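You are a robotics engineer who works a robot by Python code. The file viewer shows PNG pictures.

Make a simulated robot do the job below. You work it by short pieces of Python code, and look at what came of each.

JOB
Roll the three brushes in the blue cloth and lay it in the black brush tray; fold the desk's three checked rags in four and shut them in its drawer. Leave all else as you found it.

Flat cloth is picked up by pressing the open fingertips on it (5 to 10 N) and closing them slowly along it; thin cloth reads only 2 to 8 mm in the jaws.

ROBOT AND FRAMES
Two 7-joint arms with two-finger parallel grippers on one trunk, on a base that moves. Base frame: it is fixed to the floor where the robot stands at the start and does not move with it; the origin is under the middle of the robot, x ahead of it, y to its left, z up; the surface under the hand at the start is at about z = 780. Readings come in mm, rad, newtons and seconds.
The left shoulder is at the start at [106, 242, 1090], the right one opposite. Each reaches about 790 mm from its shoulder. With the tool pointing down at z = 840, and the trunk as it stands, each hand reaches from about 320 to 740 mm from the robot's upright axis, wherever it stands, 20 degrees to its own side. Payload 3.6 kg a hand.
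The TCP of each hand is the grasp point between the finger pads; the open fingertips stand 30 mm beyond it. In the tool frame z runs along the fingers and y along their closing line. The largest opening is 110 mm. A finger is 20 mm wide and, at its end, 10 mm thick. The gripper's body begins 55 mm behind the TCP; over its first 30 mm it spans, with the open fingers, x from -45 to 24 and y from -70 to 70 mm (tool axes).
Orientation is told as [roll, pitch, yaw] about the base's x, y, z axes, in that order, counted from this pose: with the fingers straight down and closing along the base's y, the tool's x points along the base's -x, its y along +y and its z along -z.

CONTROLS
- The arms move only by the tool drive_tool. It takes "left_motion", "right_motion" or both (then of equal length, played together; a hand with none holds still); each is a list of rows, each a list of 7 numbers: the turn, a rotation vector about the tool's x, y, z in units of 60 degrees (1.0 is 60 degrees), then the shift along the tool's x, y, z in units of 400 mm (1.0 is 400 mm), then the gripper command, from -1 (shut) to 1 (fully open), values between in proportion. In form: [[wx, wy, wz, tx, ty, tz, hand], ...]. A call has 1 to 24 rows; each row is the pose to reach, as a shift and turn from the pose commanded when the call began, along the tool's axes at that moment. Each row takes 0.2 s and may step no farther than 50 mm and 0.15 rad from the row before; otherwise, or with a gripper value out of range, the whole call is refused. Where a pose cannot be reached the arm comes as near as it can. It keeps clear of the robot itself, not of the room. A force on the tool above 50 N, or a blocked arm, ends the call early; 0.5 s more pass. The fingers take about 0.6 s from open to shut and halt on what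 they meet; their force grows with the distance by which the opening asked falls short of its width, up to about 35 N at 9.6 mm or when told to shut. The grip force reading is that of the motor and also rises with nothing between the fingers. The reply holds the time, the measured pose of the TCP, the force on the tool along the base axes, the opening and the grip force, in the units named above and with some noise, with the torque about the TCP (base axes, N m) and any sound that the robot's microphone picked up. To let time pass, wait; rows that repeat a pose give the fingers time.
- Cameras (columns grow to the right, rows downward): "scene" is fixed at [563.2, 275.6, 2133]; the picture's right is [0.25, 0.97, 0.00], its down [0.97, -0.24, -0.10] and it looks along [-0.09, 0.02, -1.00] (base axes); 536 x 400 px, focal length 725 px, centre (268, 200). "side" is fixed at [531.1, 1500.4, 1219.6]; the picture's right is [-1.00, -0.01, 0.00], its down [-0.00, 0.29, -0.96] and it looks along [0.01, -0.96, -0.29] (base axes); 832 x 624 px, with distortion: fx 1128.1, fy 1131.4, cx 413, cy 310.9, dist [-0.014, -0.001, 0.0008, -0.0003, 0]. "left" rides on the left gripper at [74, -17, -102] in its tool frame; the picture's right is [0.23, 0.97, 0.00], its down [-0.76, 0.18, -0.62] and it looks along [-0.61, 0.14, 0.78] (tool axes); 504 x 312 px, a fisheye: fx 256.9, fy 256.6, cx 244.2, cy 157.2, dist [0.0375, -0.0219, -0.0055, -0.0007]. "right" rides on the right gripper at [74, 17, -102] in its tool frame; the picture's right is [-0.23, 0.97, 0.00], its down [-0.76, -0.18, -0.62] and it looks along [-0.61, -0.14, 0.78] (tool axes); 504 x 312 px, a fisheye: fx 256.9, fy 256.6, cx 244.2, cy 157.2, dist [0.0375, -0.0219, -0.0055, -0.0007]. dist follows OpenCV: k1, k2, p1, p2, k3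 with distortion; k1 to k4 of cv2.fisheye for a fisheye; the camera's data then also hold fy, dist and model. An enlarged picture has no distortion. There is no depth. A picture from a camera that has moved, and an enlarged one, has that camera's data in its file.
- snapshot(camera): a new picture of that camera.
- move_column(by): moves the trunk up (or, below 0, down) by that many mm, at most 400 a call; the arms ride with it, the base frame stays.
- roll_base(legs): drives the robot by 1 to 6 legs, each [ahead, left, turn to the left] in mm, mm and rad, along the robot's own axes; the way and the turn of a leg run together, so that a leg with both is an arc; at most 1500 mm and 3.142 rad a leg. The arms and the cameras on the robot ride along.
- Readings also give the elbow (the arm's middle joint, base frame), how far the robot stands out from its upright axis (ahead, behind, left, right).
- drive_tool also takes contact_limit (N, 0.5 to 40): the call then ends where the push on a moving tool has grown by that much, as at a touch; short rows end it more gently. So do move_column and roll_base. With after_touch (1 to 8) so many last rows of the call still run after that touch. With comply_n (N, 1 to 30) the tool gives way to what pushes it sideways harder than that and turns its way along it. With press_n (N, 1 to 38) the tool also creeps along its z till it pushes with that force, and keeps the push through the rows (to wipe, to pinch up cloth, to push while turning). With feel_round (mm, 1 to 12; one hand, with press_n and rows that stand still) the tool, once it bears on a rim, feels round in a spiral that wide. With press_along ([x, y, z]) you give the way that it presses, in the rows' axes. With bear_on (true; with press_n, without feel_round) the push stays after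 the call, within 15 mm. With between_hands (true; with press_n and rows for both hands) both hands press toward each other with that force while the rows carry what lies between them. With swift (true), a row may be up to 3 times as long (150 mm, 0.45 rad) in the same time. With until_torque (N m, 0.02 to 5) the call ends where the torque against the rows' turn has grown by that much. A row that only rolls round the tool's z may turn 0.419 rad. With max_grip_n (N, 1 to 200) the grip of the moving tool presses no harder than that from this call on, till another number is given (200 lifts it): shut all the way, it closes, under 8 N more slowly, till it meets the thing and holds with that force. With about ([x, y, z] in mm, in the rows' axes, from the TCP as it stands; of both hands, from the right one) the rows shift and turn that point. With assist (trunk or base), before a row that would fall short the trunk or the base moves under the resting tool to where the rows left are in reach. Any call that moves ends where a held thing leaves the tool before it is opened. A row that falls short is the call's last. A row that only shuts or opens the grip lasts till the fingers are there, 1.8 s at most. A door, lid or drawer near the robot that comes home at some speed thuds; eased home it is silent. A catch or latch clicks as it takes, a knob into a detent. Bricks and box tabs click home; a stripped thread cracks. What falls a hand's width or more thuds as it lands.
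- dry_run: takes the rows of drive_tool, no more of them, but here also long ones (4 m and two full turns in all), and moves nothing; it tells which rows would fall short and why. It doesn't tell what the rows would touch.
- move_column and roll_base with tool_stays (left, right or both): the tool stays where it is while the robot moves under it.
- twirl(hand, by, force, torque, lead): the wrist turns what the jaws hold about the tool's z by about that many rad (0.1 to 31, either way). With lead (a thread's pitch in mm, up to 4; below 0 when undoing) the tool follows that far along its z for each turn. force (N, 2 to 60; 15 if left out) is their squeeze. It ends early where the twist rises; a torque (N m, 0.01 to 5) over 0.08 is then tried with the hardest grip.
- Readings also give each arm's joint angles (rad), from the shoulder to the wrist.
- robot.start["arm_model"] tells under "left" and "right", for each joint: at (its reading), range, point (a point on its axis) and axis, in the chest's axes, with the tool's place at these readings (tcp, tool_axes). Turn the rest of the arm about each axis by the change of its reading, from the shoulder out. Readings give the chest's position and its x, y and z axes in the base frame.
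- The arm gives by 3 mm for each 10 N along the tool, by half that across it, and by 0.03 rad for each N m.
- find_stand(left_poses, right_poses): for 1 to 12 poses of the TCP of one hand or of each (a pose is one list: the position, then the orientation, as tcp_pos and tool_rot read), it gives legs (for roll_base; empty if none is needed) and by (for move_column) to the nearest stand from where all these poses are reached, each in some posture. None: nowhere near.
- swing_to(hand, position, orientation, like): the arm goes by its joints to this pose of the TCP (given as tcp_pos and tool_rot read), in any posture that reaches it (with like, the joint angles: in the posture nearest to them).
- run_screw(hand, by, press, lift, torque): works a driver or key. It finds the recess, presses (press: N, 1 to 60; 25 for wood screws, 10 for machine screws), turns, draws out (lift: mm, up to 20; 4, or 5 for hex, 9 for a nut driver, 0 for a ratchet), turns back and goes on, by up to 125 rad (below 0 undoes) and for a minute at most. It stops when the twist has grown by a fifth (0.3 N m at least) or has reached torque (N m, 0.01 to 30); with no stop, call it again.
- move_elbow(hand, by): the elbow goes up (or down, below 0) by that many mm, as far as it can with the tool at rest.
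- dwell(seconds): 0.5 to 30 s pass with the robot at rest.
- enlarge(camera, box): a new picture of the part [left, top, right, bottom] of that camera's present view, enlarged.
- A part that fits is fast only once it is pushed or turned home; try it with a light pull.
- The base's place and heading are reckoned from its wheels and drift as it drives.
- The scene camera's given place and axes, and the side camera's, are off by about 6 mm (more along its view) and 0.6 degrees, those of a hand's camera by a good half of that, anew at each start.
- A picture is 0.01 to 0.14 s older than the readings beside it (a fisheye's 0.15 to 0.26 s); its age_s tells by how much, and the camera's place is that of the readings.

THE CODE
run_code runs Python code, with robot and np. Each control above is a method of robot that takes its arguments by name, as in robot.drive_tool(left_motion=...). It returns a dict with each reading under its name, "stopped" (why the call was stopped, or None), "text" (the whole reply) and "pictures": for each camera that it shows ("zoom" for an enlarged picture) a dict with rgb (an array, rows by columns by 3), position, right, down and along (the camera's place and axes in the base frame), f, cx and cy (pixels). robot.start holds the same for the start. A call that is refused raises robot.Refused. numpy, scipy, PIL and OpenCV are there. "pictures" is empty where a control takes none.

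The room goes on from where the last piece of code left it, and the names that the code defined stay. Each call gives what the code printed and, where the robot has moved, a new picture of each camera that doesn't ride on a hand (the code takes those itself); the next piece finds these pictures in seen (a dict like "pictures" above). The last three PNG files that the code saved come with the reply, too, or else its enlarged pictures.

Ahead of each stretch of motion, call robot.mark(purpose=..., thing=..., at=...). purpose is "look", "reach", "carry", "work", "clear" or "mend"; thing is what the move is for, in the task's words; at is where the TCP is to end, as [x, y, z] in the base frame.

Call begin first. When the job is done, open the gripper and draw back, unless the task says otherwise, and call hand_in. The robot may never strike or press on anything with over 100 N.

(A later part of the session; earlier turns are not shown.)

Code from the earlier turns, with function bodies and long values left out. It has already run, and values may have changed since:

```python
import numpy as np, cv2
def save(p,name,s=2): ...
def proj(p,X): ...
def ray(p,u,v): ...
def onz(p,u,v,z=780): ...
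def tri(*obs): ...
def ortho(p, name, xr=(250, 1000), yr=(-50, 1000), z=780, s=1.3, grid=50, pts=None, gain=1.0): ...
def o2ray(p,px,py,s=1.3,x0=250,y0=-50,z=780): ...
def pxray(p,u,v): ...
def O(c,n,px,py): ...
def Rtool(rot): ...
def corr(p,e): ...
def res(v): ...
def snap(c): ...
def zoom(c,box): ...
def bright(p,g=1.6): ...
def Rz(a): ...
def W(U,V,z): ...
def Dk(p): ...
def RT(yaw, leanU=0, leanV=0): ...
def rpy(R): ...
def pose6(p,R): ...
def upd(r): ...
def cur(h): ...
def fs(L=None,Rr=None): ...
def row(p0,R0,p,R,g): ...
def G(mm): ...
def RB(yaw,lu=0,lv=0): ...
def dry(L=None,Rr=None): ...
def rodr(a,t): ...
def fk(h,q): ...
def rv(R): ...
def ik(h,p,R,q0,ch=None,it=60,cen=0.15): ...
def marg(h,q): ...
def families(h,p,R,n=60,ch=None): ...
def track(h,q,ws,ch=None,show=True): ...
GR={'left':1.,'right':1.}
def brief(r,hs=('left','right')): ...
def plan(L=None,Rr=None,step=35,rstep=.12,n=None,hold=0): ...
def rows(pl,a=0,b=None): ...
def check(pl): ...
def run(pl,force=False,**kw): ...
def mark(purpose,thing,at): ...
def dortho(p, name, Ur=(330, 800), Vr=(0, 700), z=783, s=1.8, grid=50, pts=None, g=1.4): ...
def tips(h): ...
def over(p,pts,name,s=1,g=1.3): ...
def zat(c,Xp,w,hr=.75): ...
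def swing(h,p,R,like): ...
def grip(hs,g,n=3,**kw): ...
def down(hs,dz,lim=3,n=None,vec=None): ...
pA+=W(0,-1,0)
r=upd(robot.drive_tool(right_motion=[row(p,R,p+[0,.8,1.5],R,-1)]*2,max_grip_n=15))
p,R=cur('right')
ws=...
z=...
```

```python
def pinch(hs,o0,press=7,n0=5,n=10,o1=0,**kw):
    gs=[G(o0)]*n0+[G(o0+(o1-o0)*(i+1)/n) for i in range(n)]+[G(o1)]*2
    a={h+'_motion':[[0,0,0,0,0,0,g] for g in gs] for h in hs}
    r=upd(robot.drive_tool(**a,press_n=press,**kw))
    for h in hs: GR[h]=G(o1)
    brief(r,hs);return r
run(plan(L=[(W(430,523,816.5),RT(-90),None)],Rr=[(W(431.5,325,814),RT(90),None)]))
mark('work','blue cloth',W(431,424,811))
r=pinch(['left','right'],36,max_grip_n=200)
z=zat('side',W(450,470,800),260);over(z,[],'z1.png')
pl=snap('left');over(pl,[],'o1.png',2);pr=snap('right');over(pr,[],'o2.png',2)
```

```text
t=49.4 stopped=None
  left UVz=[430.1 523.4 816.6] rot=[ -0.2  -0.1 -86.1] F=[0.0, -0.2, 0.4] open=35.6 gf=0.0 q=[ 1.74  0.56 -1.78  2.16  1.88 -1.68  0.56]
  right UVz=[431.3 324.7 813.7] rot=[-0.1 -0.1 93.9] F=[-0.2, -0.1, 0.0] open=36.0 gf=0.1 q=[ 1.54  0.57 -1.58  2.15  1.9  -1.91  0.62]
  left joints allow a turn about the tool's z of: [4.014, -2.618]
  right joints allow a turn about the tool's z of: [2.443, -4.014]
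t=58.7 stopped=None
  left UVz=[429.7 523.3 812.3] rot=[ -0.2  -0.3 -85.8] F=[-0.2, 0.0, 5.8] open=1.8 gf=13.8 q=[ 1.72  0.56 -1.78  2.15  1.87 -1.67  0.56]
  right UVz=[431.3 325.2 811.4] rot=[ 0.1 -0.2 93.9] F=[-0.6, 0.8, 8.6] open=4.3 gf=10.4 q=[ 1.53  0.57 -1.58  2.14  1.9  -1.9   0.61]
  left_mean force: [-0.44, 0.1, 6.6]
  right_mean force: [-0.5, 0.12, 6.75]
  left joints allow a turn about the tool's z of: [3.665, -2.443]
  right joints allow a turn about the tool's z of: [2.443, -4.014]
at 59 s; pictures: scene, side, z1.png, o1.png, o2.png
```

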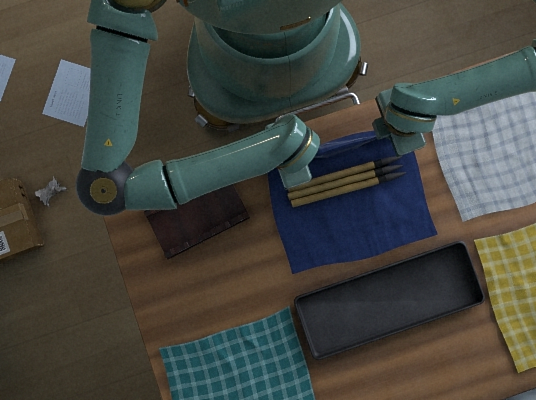

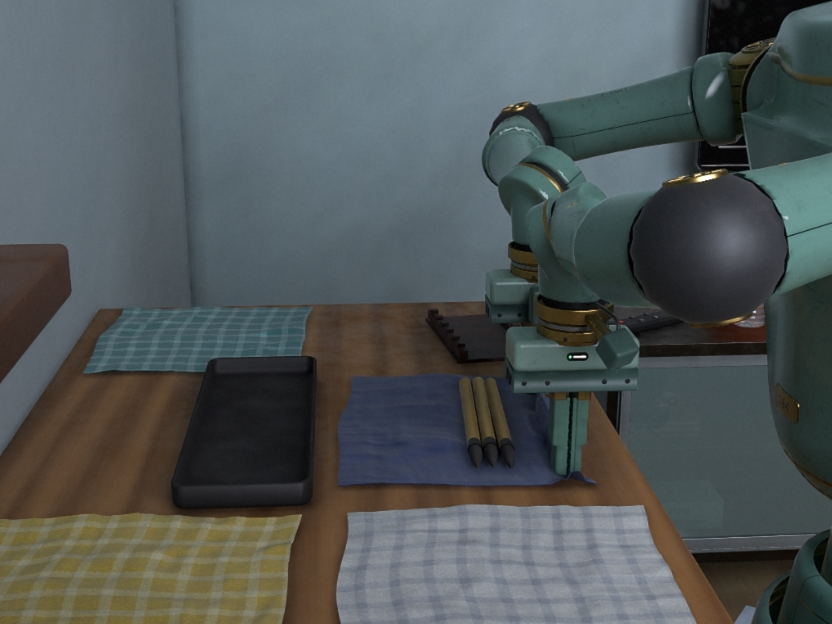

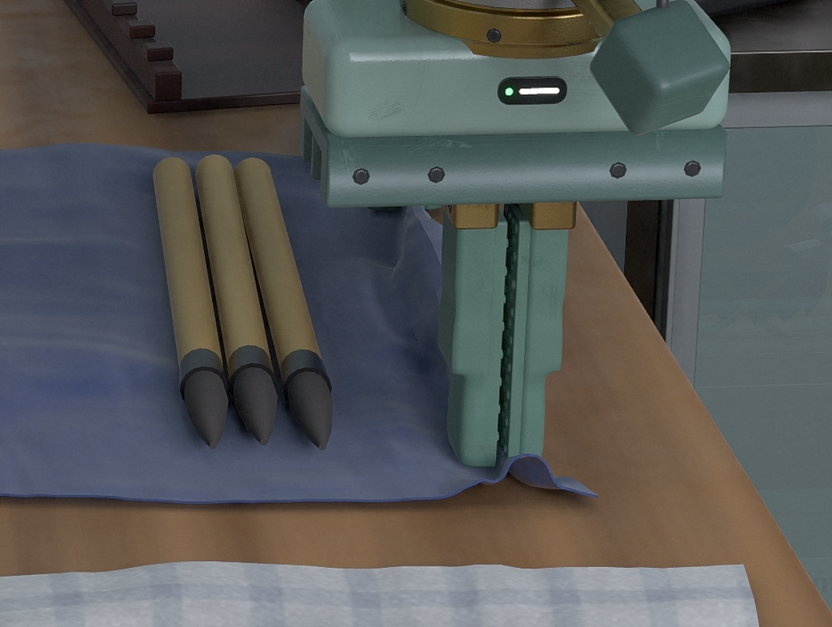

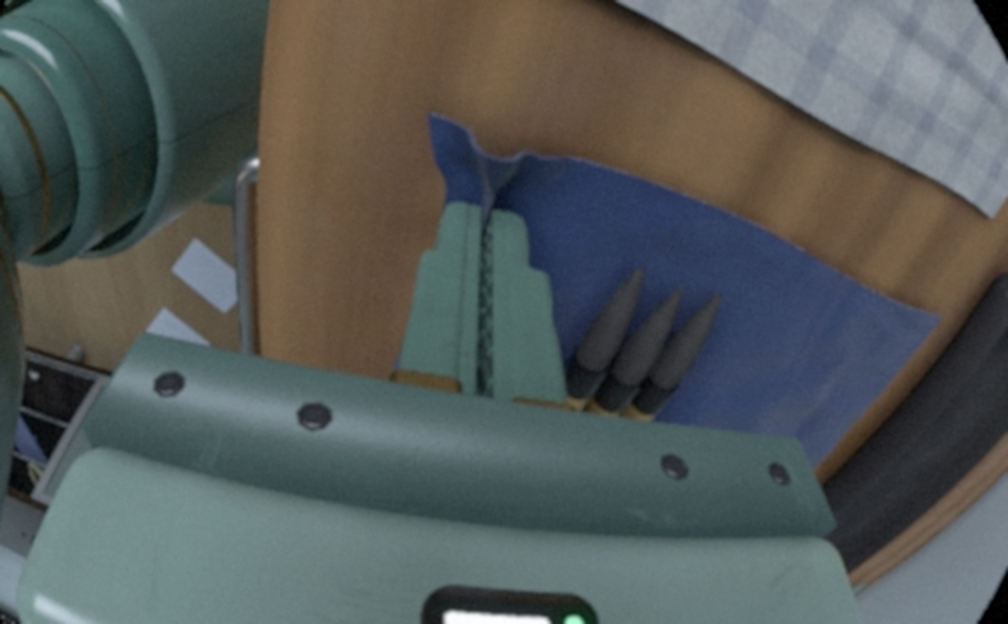

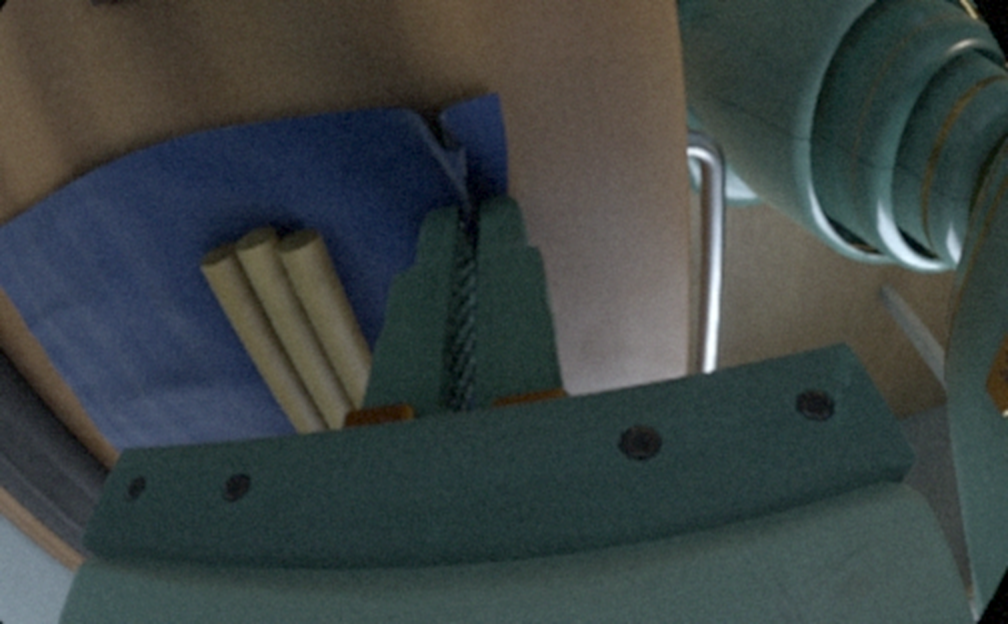

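```python
zs=zat('scene',W(520,423,785),240);dortho(zs,'o1.png',Ur=(350,700),Vr=(230,630),s=2.5,z=786,grid=25,g=1.8)
zl=zoom('left',[190,40,300,130]);over(zl,[],'z2.png',1.5,1.8);zr=zoom('right',[180,30,290,120]);over(zr,[],'z3.png',1.5,1.8)
```

```text
at 59 s; pictures: o1.png, z2.png, z3.png
```

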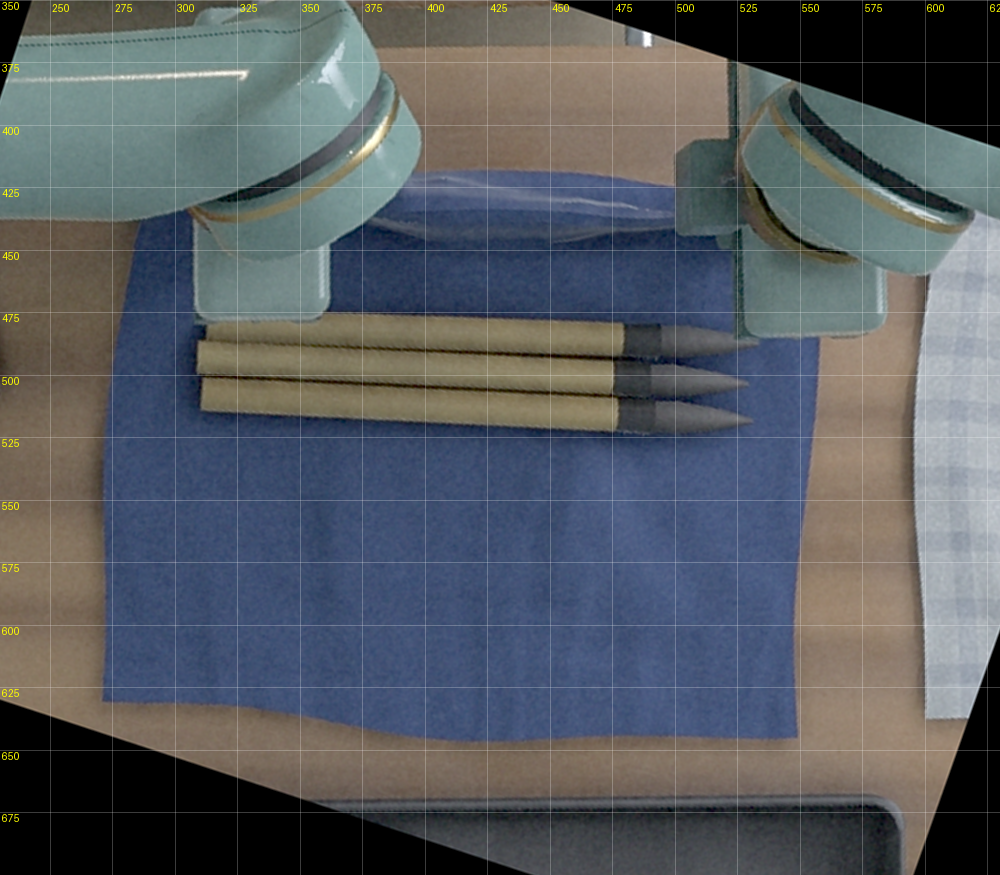

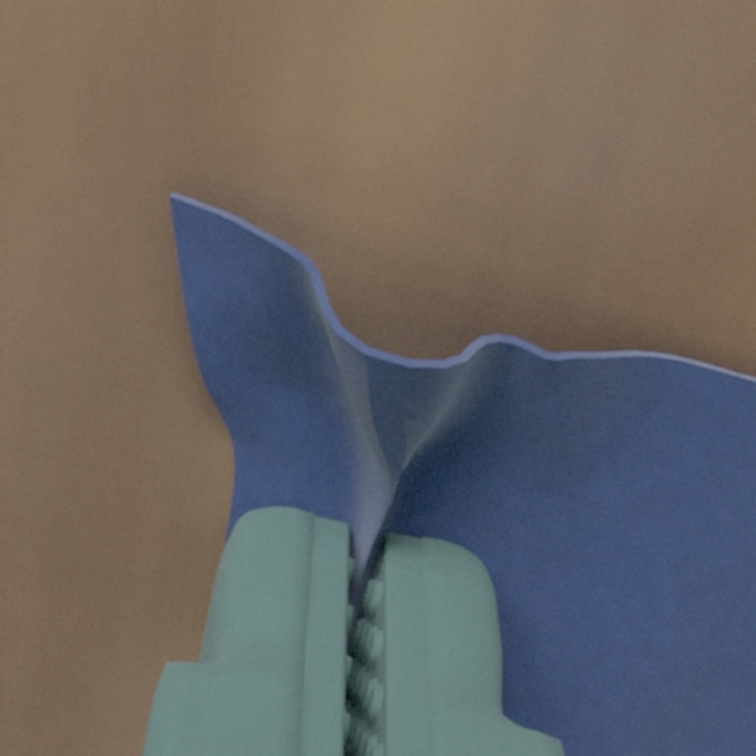

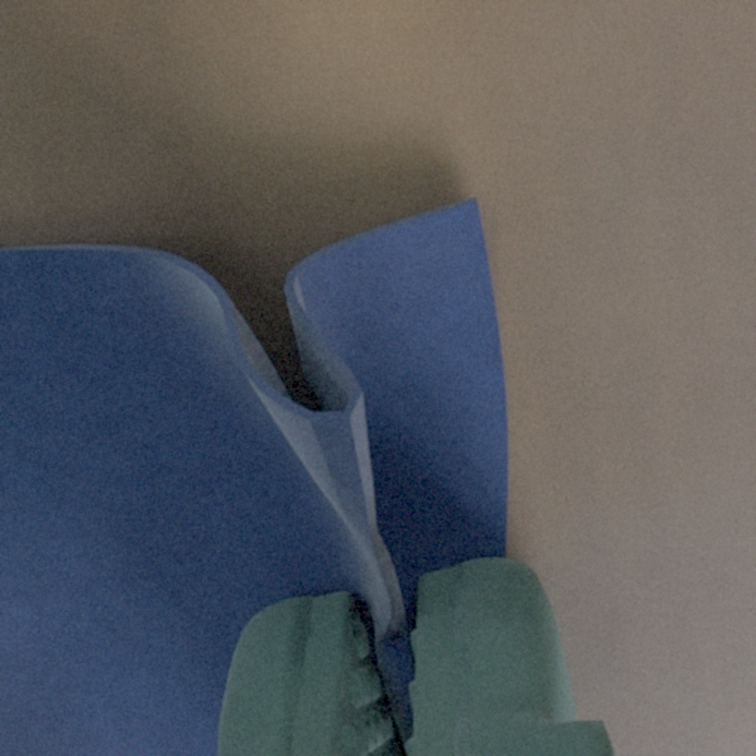

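```python
YAW={'left':-90,'right':90}
def tip(h): p,R=cur(h);return Dk(p+30*R[:,2])
def TP(h,t,lu=0,g=None,lv=0,yaw=None):
    R=RT(YAW[h] if yaw is None else yaw,lu,lv);return (W(*t)-30*R[:,2],R,g)
wp=[(-44,14,0),(-28,31,-8),(-6,38,-22),(12,35,-35),(23,27,-42)]
t0={h:tip(h) for h in YAW};d0={'left':51.5,'right':49}
ws={h:[TP(h,t0[h]+[d0[h]+a+(-2.5 if h=='left' and a<-30 else 0),0,b],l) for a,b,l in wp] for h in YAW}
pl=plan(ws['left'],ws['right'],step=12,rstep=.08);print(len(pl['left']),check(pl))
mark('work','blue cloth',(ws['left'][-1][0]+ws['right'][-1][0])/2)
r=run(pl)
z=zat('side',W(490,470,800),260);over(z,[],'z1.png')
pl_=snap('left');over(pl_,[],'o1.png',2,1.7);pr=snap('right');over(pr,[],'o2.png',2,1.7)
```

```text
14 every row is in reach
t=62.1 stopped=None
  left UVz=[522.3 522.9 830.7] rot=[-40.2   0.  -86.2] F=[0.3, -2.7, 0.2] open=1.8 gf=14.5 q=[ 1.56  0.27 -1.5   1.13  2.85 -2.47  0.31]
  right UVz=[522.2 324.7 829.6] rot=[40.3  0.1 93.7] F=[-0.1, 3.0, -0.5] open=1.8 gf=34.9 q=[ 1.6   0.26 -1.58  1.11  2.86 -2.4   0.24]
  left joints allow a turn about the tool's z of: [3.316, -2.793]
  right joints allow a turn about the tool's z of: [2.793, -3.316]
at 62 s; pictures: scene, side, z1.png, o1.png, o2.png
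```

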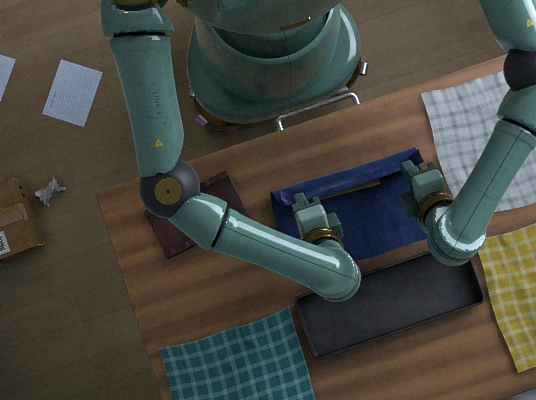

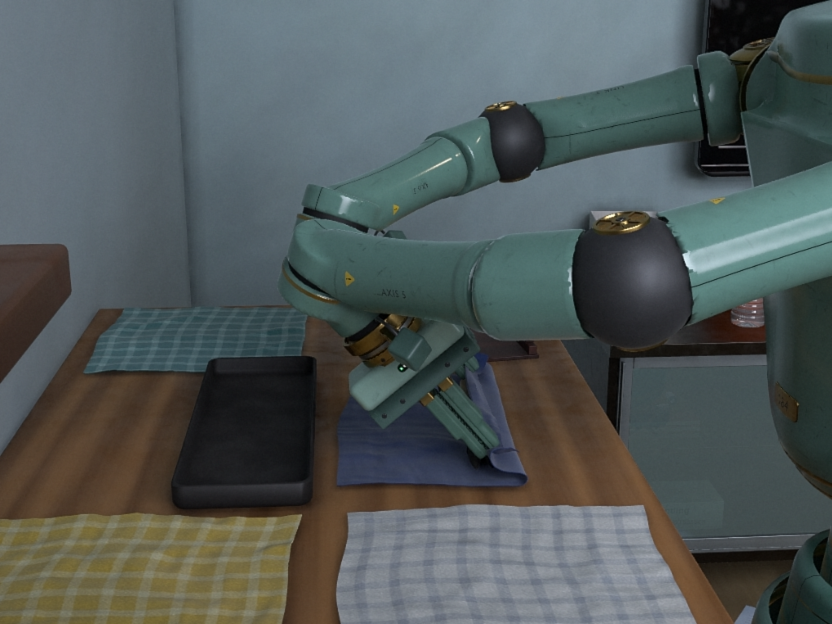

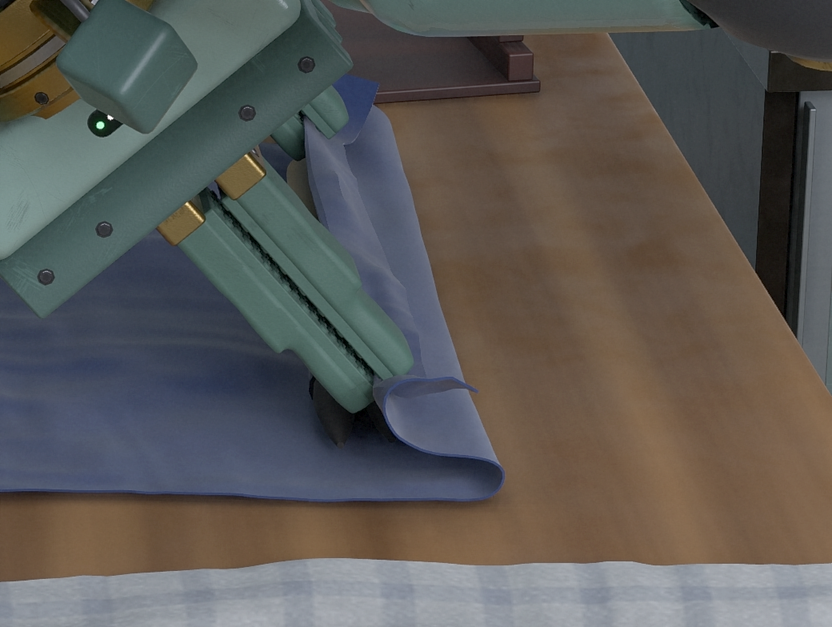

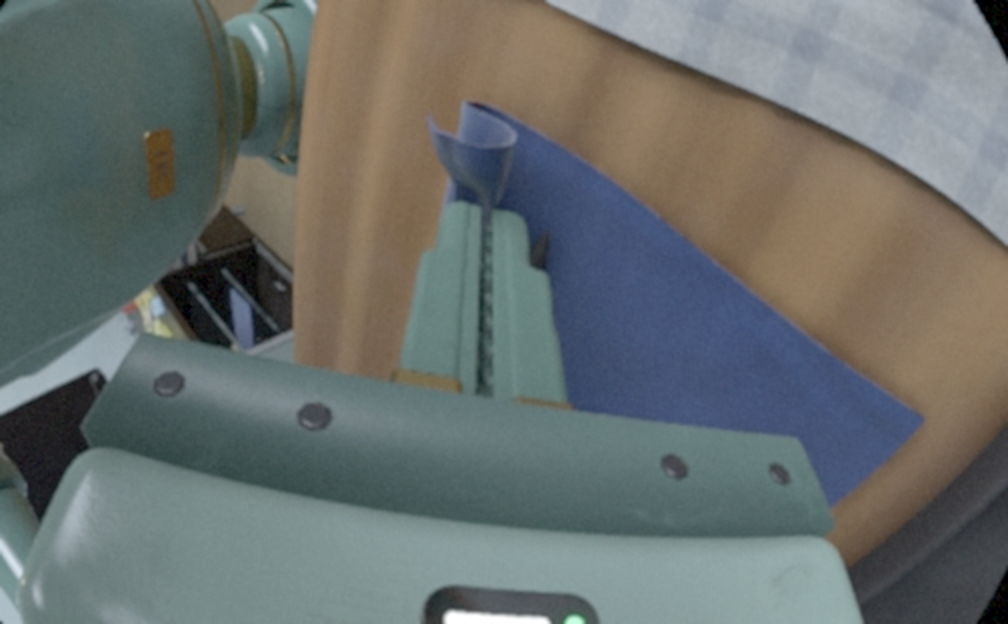

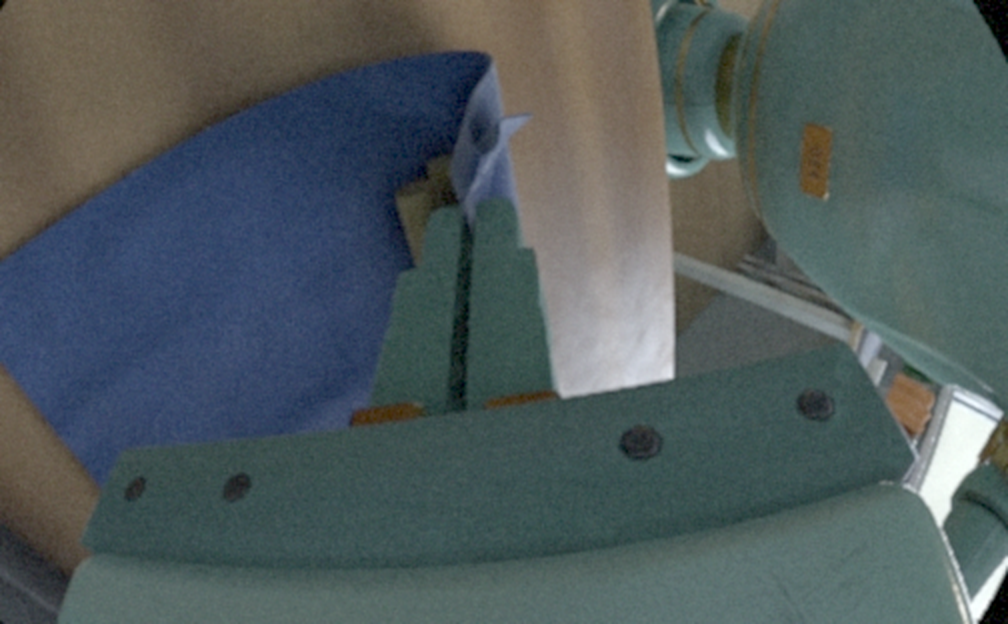

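```python
zs=zat('scene',W(520,423,785),240);dortho(zs,'o1.png',Ur=(400,680),Vr=(230,630),s=2.8,z=795,grid=25,g=2)
print({h:tip(h).round(1) for h in YAW})
zr=zoom('right',[170,10,300,140]);over(zr,[],'z3.png',1.5,1.8)
```

```text
{'left': array([502.9, 522.9, 807.8]), 'right': array([502.8, 324.8, 806.7])}
at 62 s; pictures: o1.png, z3.png
```

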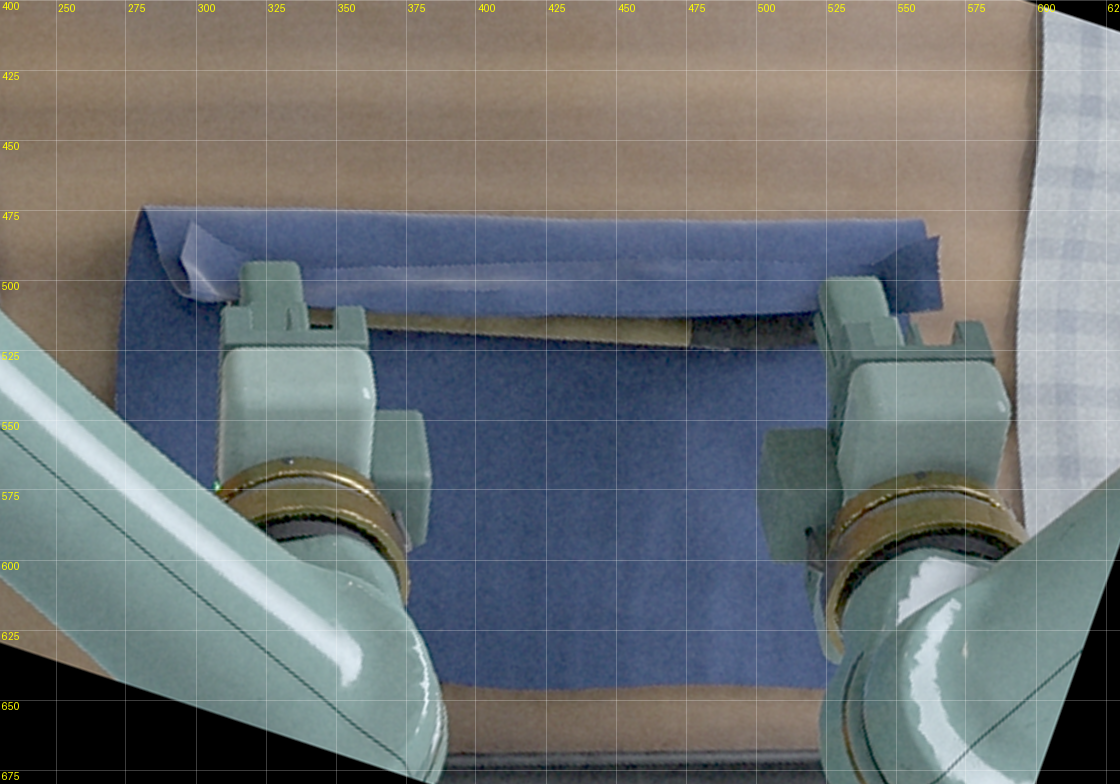

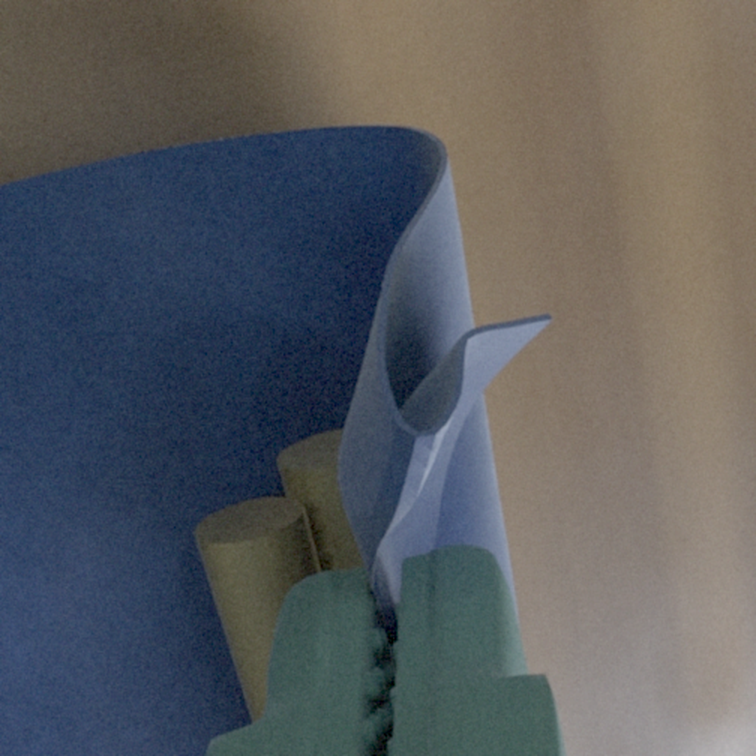

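```python
t0={h:tip(h) for h in YAW}
ex={'left':10,'right':6}
mark('work','blue cloth',W(530,424,830))
run(plan(*[[TP(h,t0[h]+[ex[h],-1 if h=='left' else 1,-1],-38)] for h in YAW],step=6))
mark('clear','blue cloth',W(560,420,850))
grip(['left','right'],G(14),n=2)
t0={h:tip(h) for h in YAW}
fe={'left':(616,508),'right':(608,311)}
ws={h:[TP(h,t0[h]+[14,0,5],-33,G(16)),TP(h,[t0[h][0]+45,(t0[h][1]+fe[h][1])/2,822],-15,G(30)),TP(h,[*fe[h],800],0,G(36))] for h in YAW}
mark('reach','blue cloth',W(612,410,812))
r=run(plan(ws['left'],ws['right'],step=20,rstep=.1))
z=zat('side',W(550,470,800),300);over(z,tips('left'),'z1.png')
zs=zat('scene',W(520,423,785),240);dortho(zs,'o1.png',Ur=(400,680),Vr=(230,630),s=2.8,z=790,grid=25,g=2)
```

```text
t=63.0 stopped=None
  left UVz=[531.5 522.9 830.7] rot=[-38.3   0.2 -86. ] F=[0.0, -1.8, 0.0] open=1.8 gf=13.5 q=[ 1.56  0.26 -1.49  1.1   2.81 -2.46  0.3 ]
  right UVz=[527.5 325.6 828.7] rot=[37.9  0.3 94.1] F=[0.1, 2.1, -0.5] open=1.8 gf=35.1 q=[ 1.59  0.26 -1.56  1.13  2.8  -2.38  0.23]
  left joints allow a turn about the tool's z of: [3.491, -2.967]
  right joints allow a turn about the tool's z of: [2.967, -3.491]
t=64.6 stopped=None
  left UVz=[531.3 523.  830.7] rot=[-38.3   0.2 -86. ] F=[0.1, 0.0, 0.3] open=13.7 gf=0.1 q=[ 1.56  0.26 -1.49  1.1   2.81 -2.46  0.3 ]
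  right UVz=[527.  325.6 829.3] rot=[38.2  0.2 94. ] F=[-0.2, 0.6, -0.9] open=14.0 gf=0.0 q=[ 1.6   0.26 -1.57  1.12  2.81 -2.38  0.23]
  left_mean force: [0.01, -0.28, 0.1]
  right_mean force: [-0.14, 0.83, -0.76]
  left joints allow a turn about the tool's z of: [3.491, -2.967]
  right joints allow a turn about the tool's z of: [2.967, -3.491]
t=66.9 stopped=None
  left UVz=[616.4 508.3 831. ] rot=[  0.1   0.  -86.2] F=[0.1, 0.0, 0.1] open=34.9 gf=0.1 q=[ 1.44  0.29 -1.2   1.34  1.9  -2.14  0.12]
  right UVz=[608.8 310.5 830.4] rot=[ 0.   0.  93.8] F=[-0.2, 0.2, -0.3] open=34.9 gf=0.1 q=[ 1.51  0.39 -1.32  1.42  1.94 -2.02  0.08]
  left joints allow a turn about the tool's z of: [3.316, -2.967]
  right joints allow a turn about the tool's z of: [3.491, -3.316]
at 67 s; pictures: scene, side, z1.png, o1.png
```

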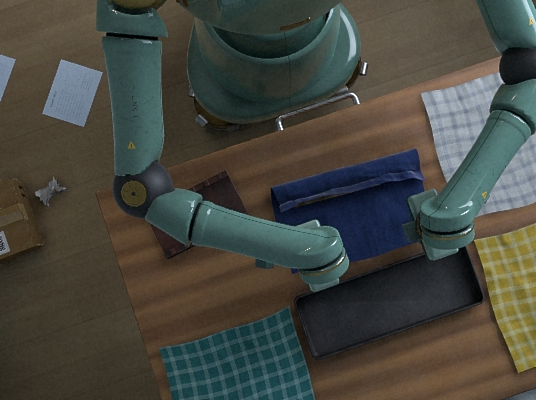

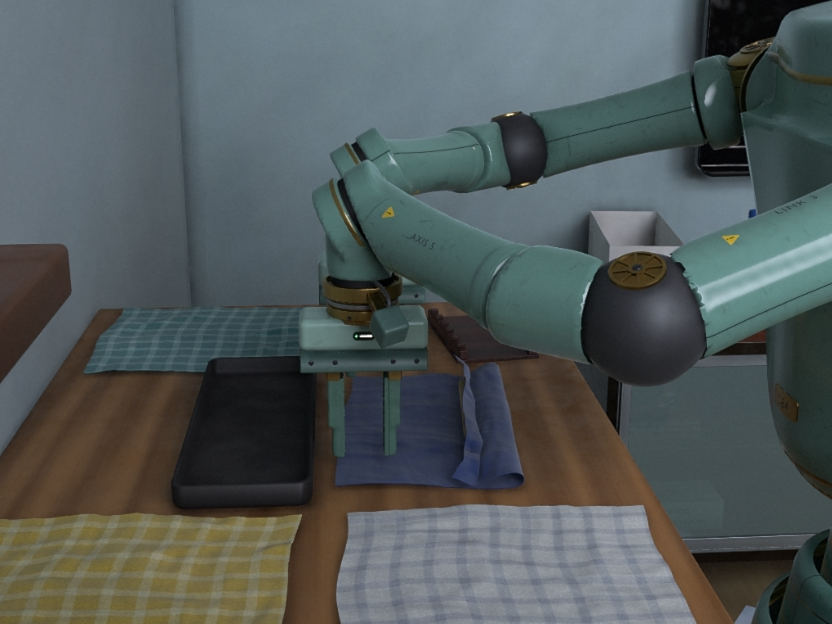

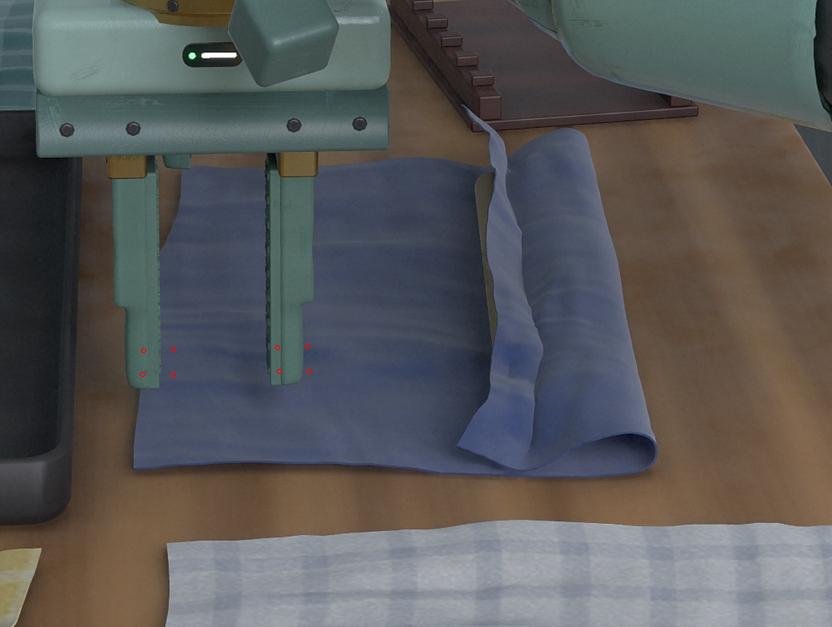

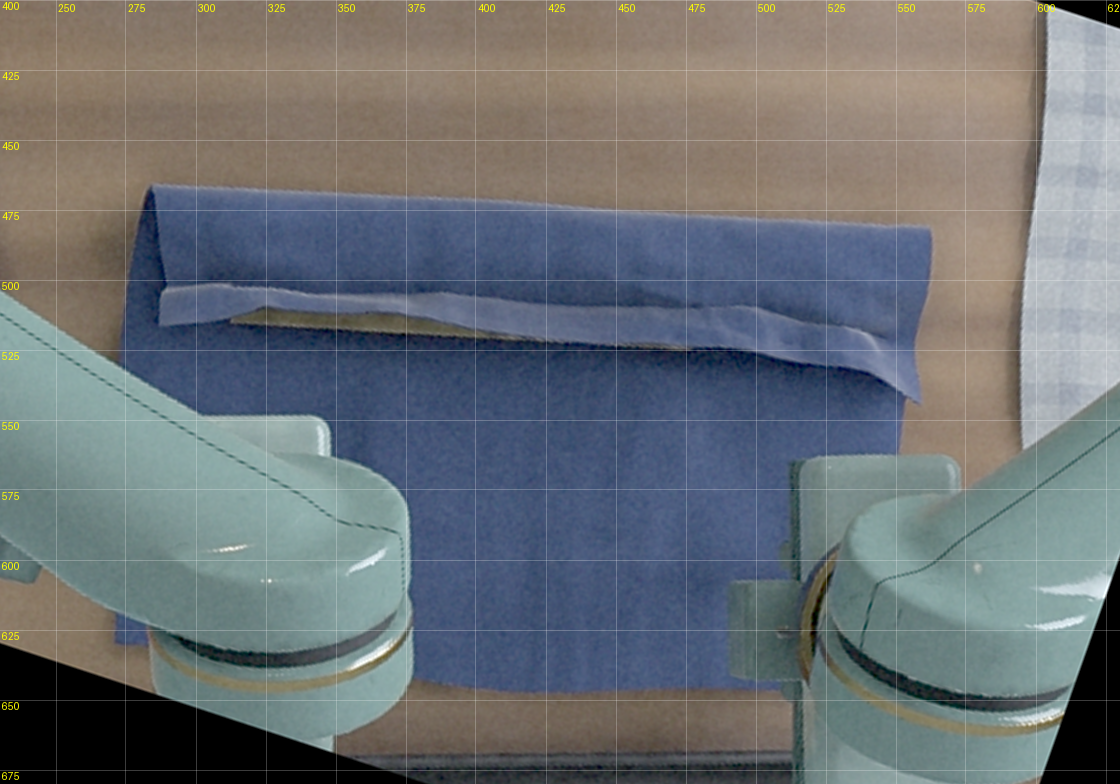

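```python
def press(hs,f=8,n=4,**kw):
    a={h+'_motion':[[0,0,0,0,0,0,GR[h]]]*n for h in hs}
    r=upd(robot.drive_tool(**a,press_n=f,**kw));brief(r,hs)
    for h in hs: print(h,'torque in tool axes',(cur(h)[1].T@np.array(r[h+'_torque'])).round(3),'F',(cur(h)[1].T@np.array(r[h+'_wrist_force'])).round(1))
    return r
r=run(plan([TP('left',[616.5,508,786],0,G(30))],[TP('right',[608,311,784],0,G(30))]))
for h in YAW: print(h,(cur(h)[1].T@np.array(r[h+'_torque'])).round(3))
mark('work','blue cloth',W(612,410,811))
r=press(['left','right'],9)
```

```text
t=67.6 stopped=None
  left UVz=[615.5 507.6 816.2] rot=[  0.1  -0.1 -86.2] F=[-0.1, -0.3, 0.1] open=29.9 gf=0.0 q=[ 1.41  0.28 -1.2   1.33  1.85 -2.11  0.1 ]
  right UVz=[607.2 311.3 813.5] rot=[ 0.   0.  93.8] F=[-0.2, -0.1, -0.3] open=29.9 gf=0.0 q=[ 1.48  0.39 -1.32  1.41  1.9  -2.    0.06]
  left joints allow a turn about the tool's z of: [3.142, -2.967]
  right joints allow a turn about the tool's z of: [3.491, -3.142]
left [-0.013  0.039 -0.01 ]
right [ 0.031 -0.008 -0.01 ]
t=68.6 stopped=None
  left UVz=[615.6 507.7 812.9] rot=[  0.1  -0.2 -86.2] F=[-1.3, 1.3, 10.3] open=29.9 gf=0.0 q=[ 1.4   0.28 -1.19  1.32  1.84 -2.1   0.08]
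  right UVz=[607.2 311.5 811.4] rot=[-0.1  0.  93.9] F=[1.4, -1.8, 10.2] open=29.5 gf=0.1 q=[ 1.47  0.38 -1.32  1.4   1.89 -1.99  0.05]
  left_mean force: [0.19, 0.56, 6.33]
  right_mean force: [1.02, -0.94, 6.48]
  left joints allow a turn about the tool's z of: [3.142, -2.967]
  right joints allow a turn about the tool's z of: [3.142, -3.142]
left torque in tool axes [ 0.112 -0.033  0.009] F [  1.3  -1.2 -10.3]
right torque in tool axes [-0.071  0.015 -0.02 ] F [  1.9  -1.3 -10.2]
at 69 s; pictures: scene, side
```

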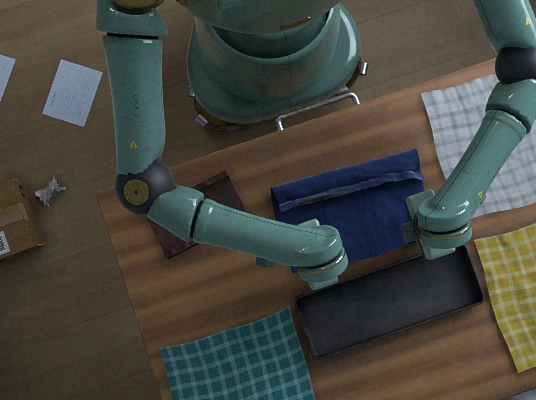

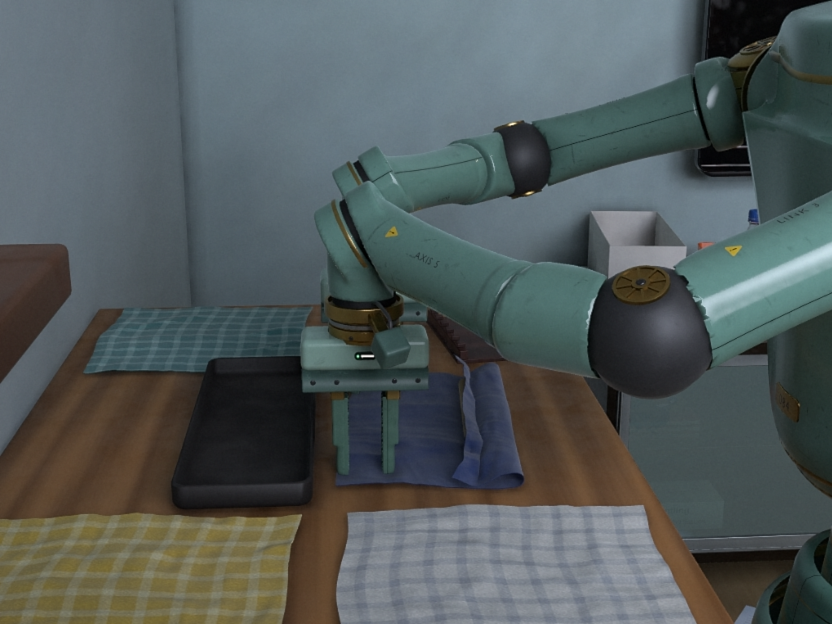

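```python
def imb(h,r,t0=0):
    R=cur(h)[1];t=R.T@np.array(r[h+'_torque']);F=R.T@np.array(r[h+'_wrist_force']);return t[0]-t0+.03*F[1]
def pinch(hs,o0,press=8,n0=1,n=8,o1=0,tilt=None,**kw):
    gs=[G(o0)]*n0+[G(o0+(o1-o0)*(i+1)/n) for i in range(n)]+[G(o1)]
    a={h+'_motion':[[float((tilt or {}).get(h,0)/(np.pi/3)),0,0,0,0,0,g] for g in gs] for h in hs}
    r=upd(robot.drive_tool(**a,press_n=press,**kw))
    for h in hs: GR[h]=G(o1)
    brief(r,hs);return r
tl={'left':.04*imb('left',r,-.013),'right':.04*imb('right',r,.031)};print(tl)
r=pinch(['left','right'],30,tilt=tl)
zl=zoom('left',[170,20,320,150]);over(zl,[],'z2.png',1.3,1.8);zr=zoom('right',[160,20,310,150]);over(zr,[],'z3.png',1.3,1.8)
zs=zat('scene',W(520,423,785),240);dortho(zs,'o1.png',Ur=(400,680),Vr=(230,630),s=2.8,z=790,grid=25,g=2)
```

```text
{'left': np.float64(0.00359088613299192), 'right': np.float64(-0.0056291382734899266)}
t=77.1 stopped=None
  left UVz=[615.4 507.2 812.9] rot=[ -0.2  -0.2 -86.1] F=[-0.2, 0.1, 8.2] open=6.5 gf=10.3 q=[ 1.41  0.28 -1.2   1.31  1.85 -2.1   0.08]
  right UVz=[606.7 311.6 811.4] rot=[-0.2 -0.2 94.2] F=[-1.5, -0.9, 9.0] open=6.1 gf=7.0 q=[ 1.47  0.39 -1.32  1.41  1.89 -1.98  0.04]
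  left_mean force: [0.01, 0.29, 7.98]
  right_mean force: [0.01, 0.26, 7.95]
  left joints allow a turn about the tool's z of: [3.142, -2.967]
  right joints allow a turn about the tool's z of: [3.142, -3.142]
at 77 s; pictures: scene, side, z2.png, z3.png, o1.png
```

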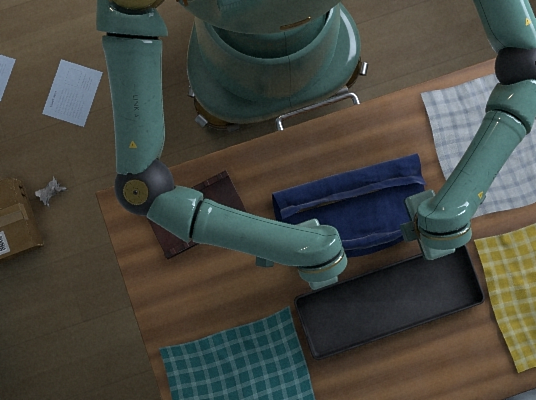

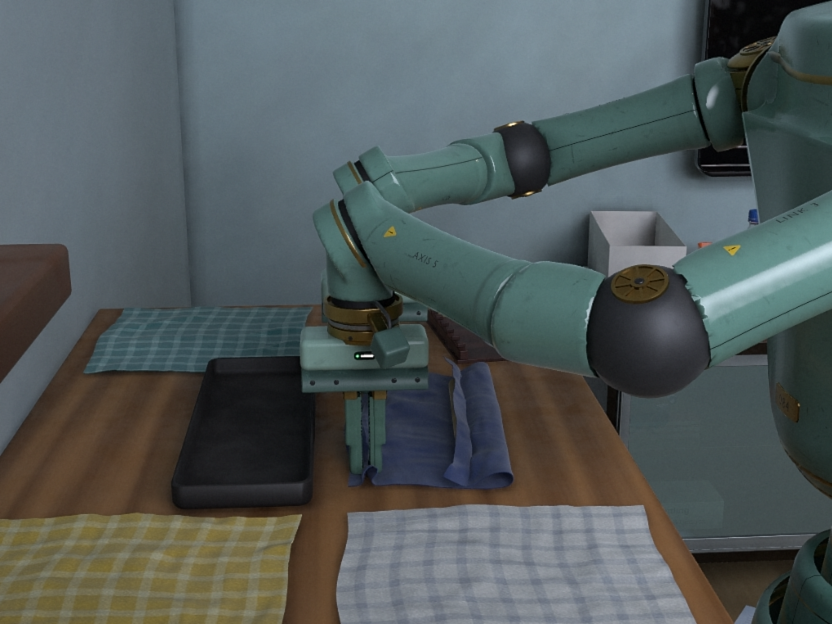

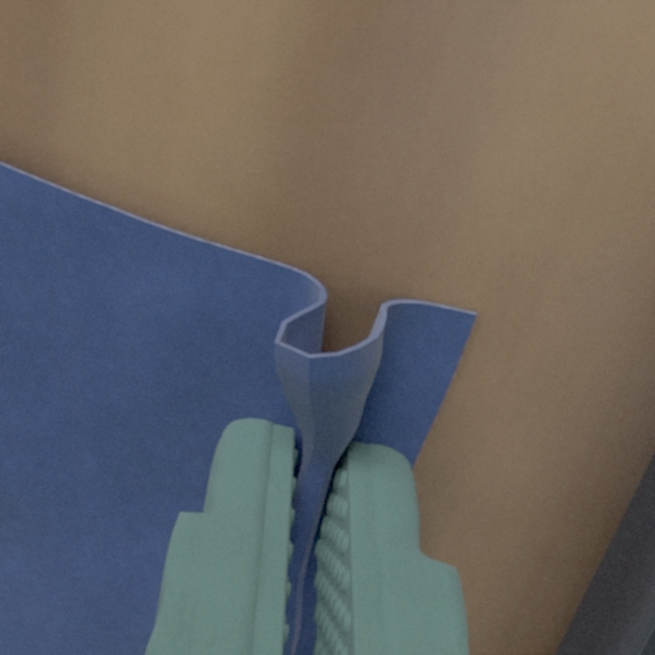

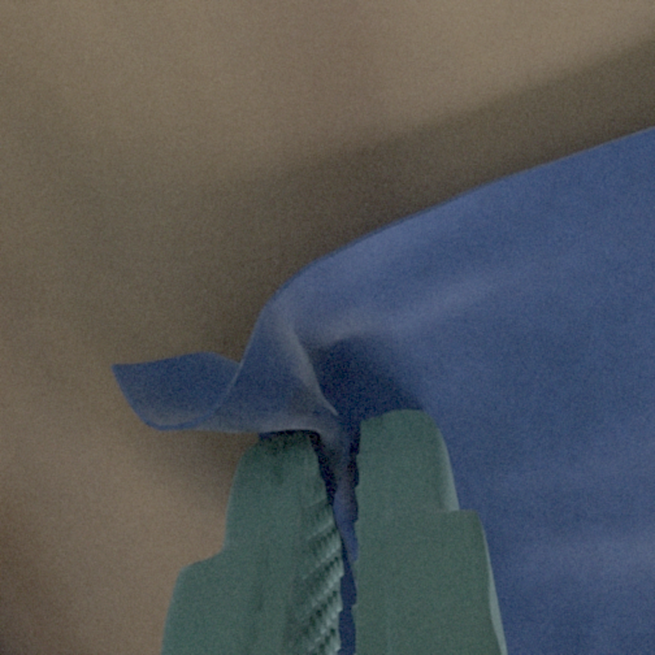

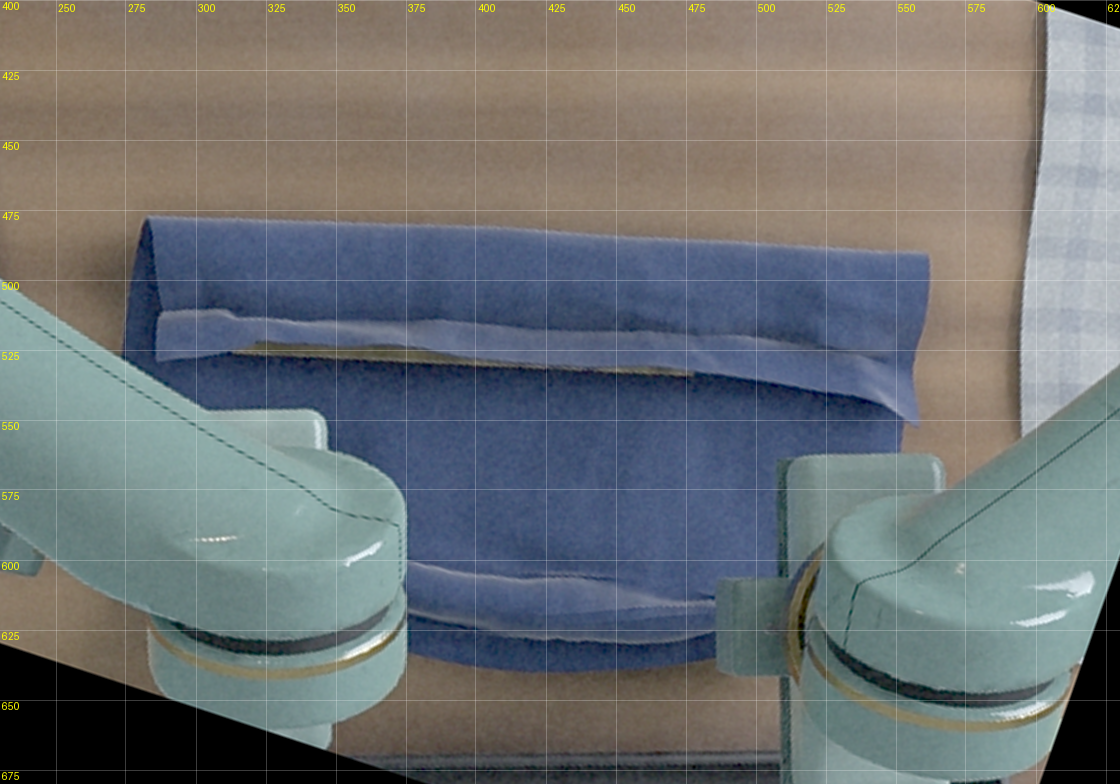

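```python
t0={h:tip(h) for h in YAW};L0={'left':91.5,'right':87}
def invol(L,ph,sl,r=10):
    ph=np.radians(ph);l=L-r*ph-sl;return np.array([r*np.sin(ph)+l*np.cos(ph),r-r*np.cos(ph)+l*np.sin(ph)])
ws={}
for h in YAW:
    w=[]
    for ph,sl,lu in[(25,2,0),(55,3,2),(90,3,8),(120,2,17),(150,1,27),(172,0,33)]:
        a,b=invol(L0[h],ph,sl);w.append(TP(h,t0[h]+[a-L0[h],7*ph/172,b],lu))
    w.append(TP(h,t0[h]+[-(L0[h]-32)-L0[h],7,14],35));ws[h]=w
pl=plan(ws['left'],ws['right'],step=16,rstep=.08);print(len(pl['left']),check(pl))
mark('work','blue cloth',(ws['left'][-1][0]+ws['right'][-1][0])/2)
r=run(pl)
z=zat('side',W(500,470,800),260);over(z,[],'z1.png')
zs=zat('scene',W(520,423,785),240);dortho(zs,'o1.png',Ur=(400,680),Vr=(230,630),s=2.8,z=795,grid=25,g=2)
zr=zoom('right',[120,0,320,170]);over(zr,[],'z3.png',1.5,1.8)
```

```text
20 every row is in reach
t=81.6 stopped=None
  left UVz=[447.7 513.8 818.5] rot=[ 34.9   0.4 -85.8] F=[0.1, -0.4, 0.4] open=6.5 gf=8.9 q=[ 1.33  0.53 -1.61  2.38  1.31 -2.3   1.  ]
  right UVz=[447.7 319.4 817.4] rot=[-34.5   0.1  93.5] F=[0.4, 0.0, -0.3] open=6.1 gf=6.0 q=[ 1.42  0.58 -1.69  2.4   1.27 -2.18  0.97]
  left joints allow a turn about the tool's z of: [4.538, -3.316]
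  right joints allow a turn about the tool's z of: [3.316, -4.363]
at 82 s; pictures: scene, side, z1.png, o1.png, z3.png
```

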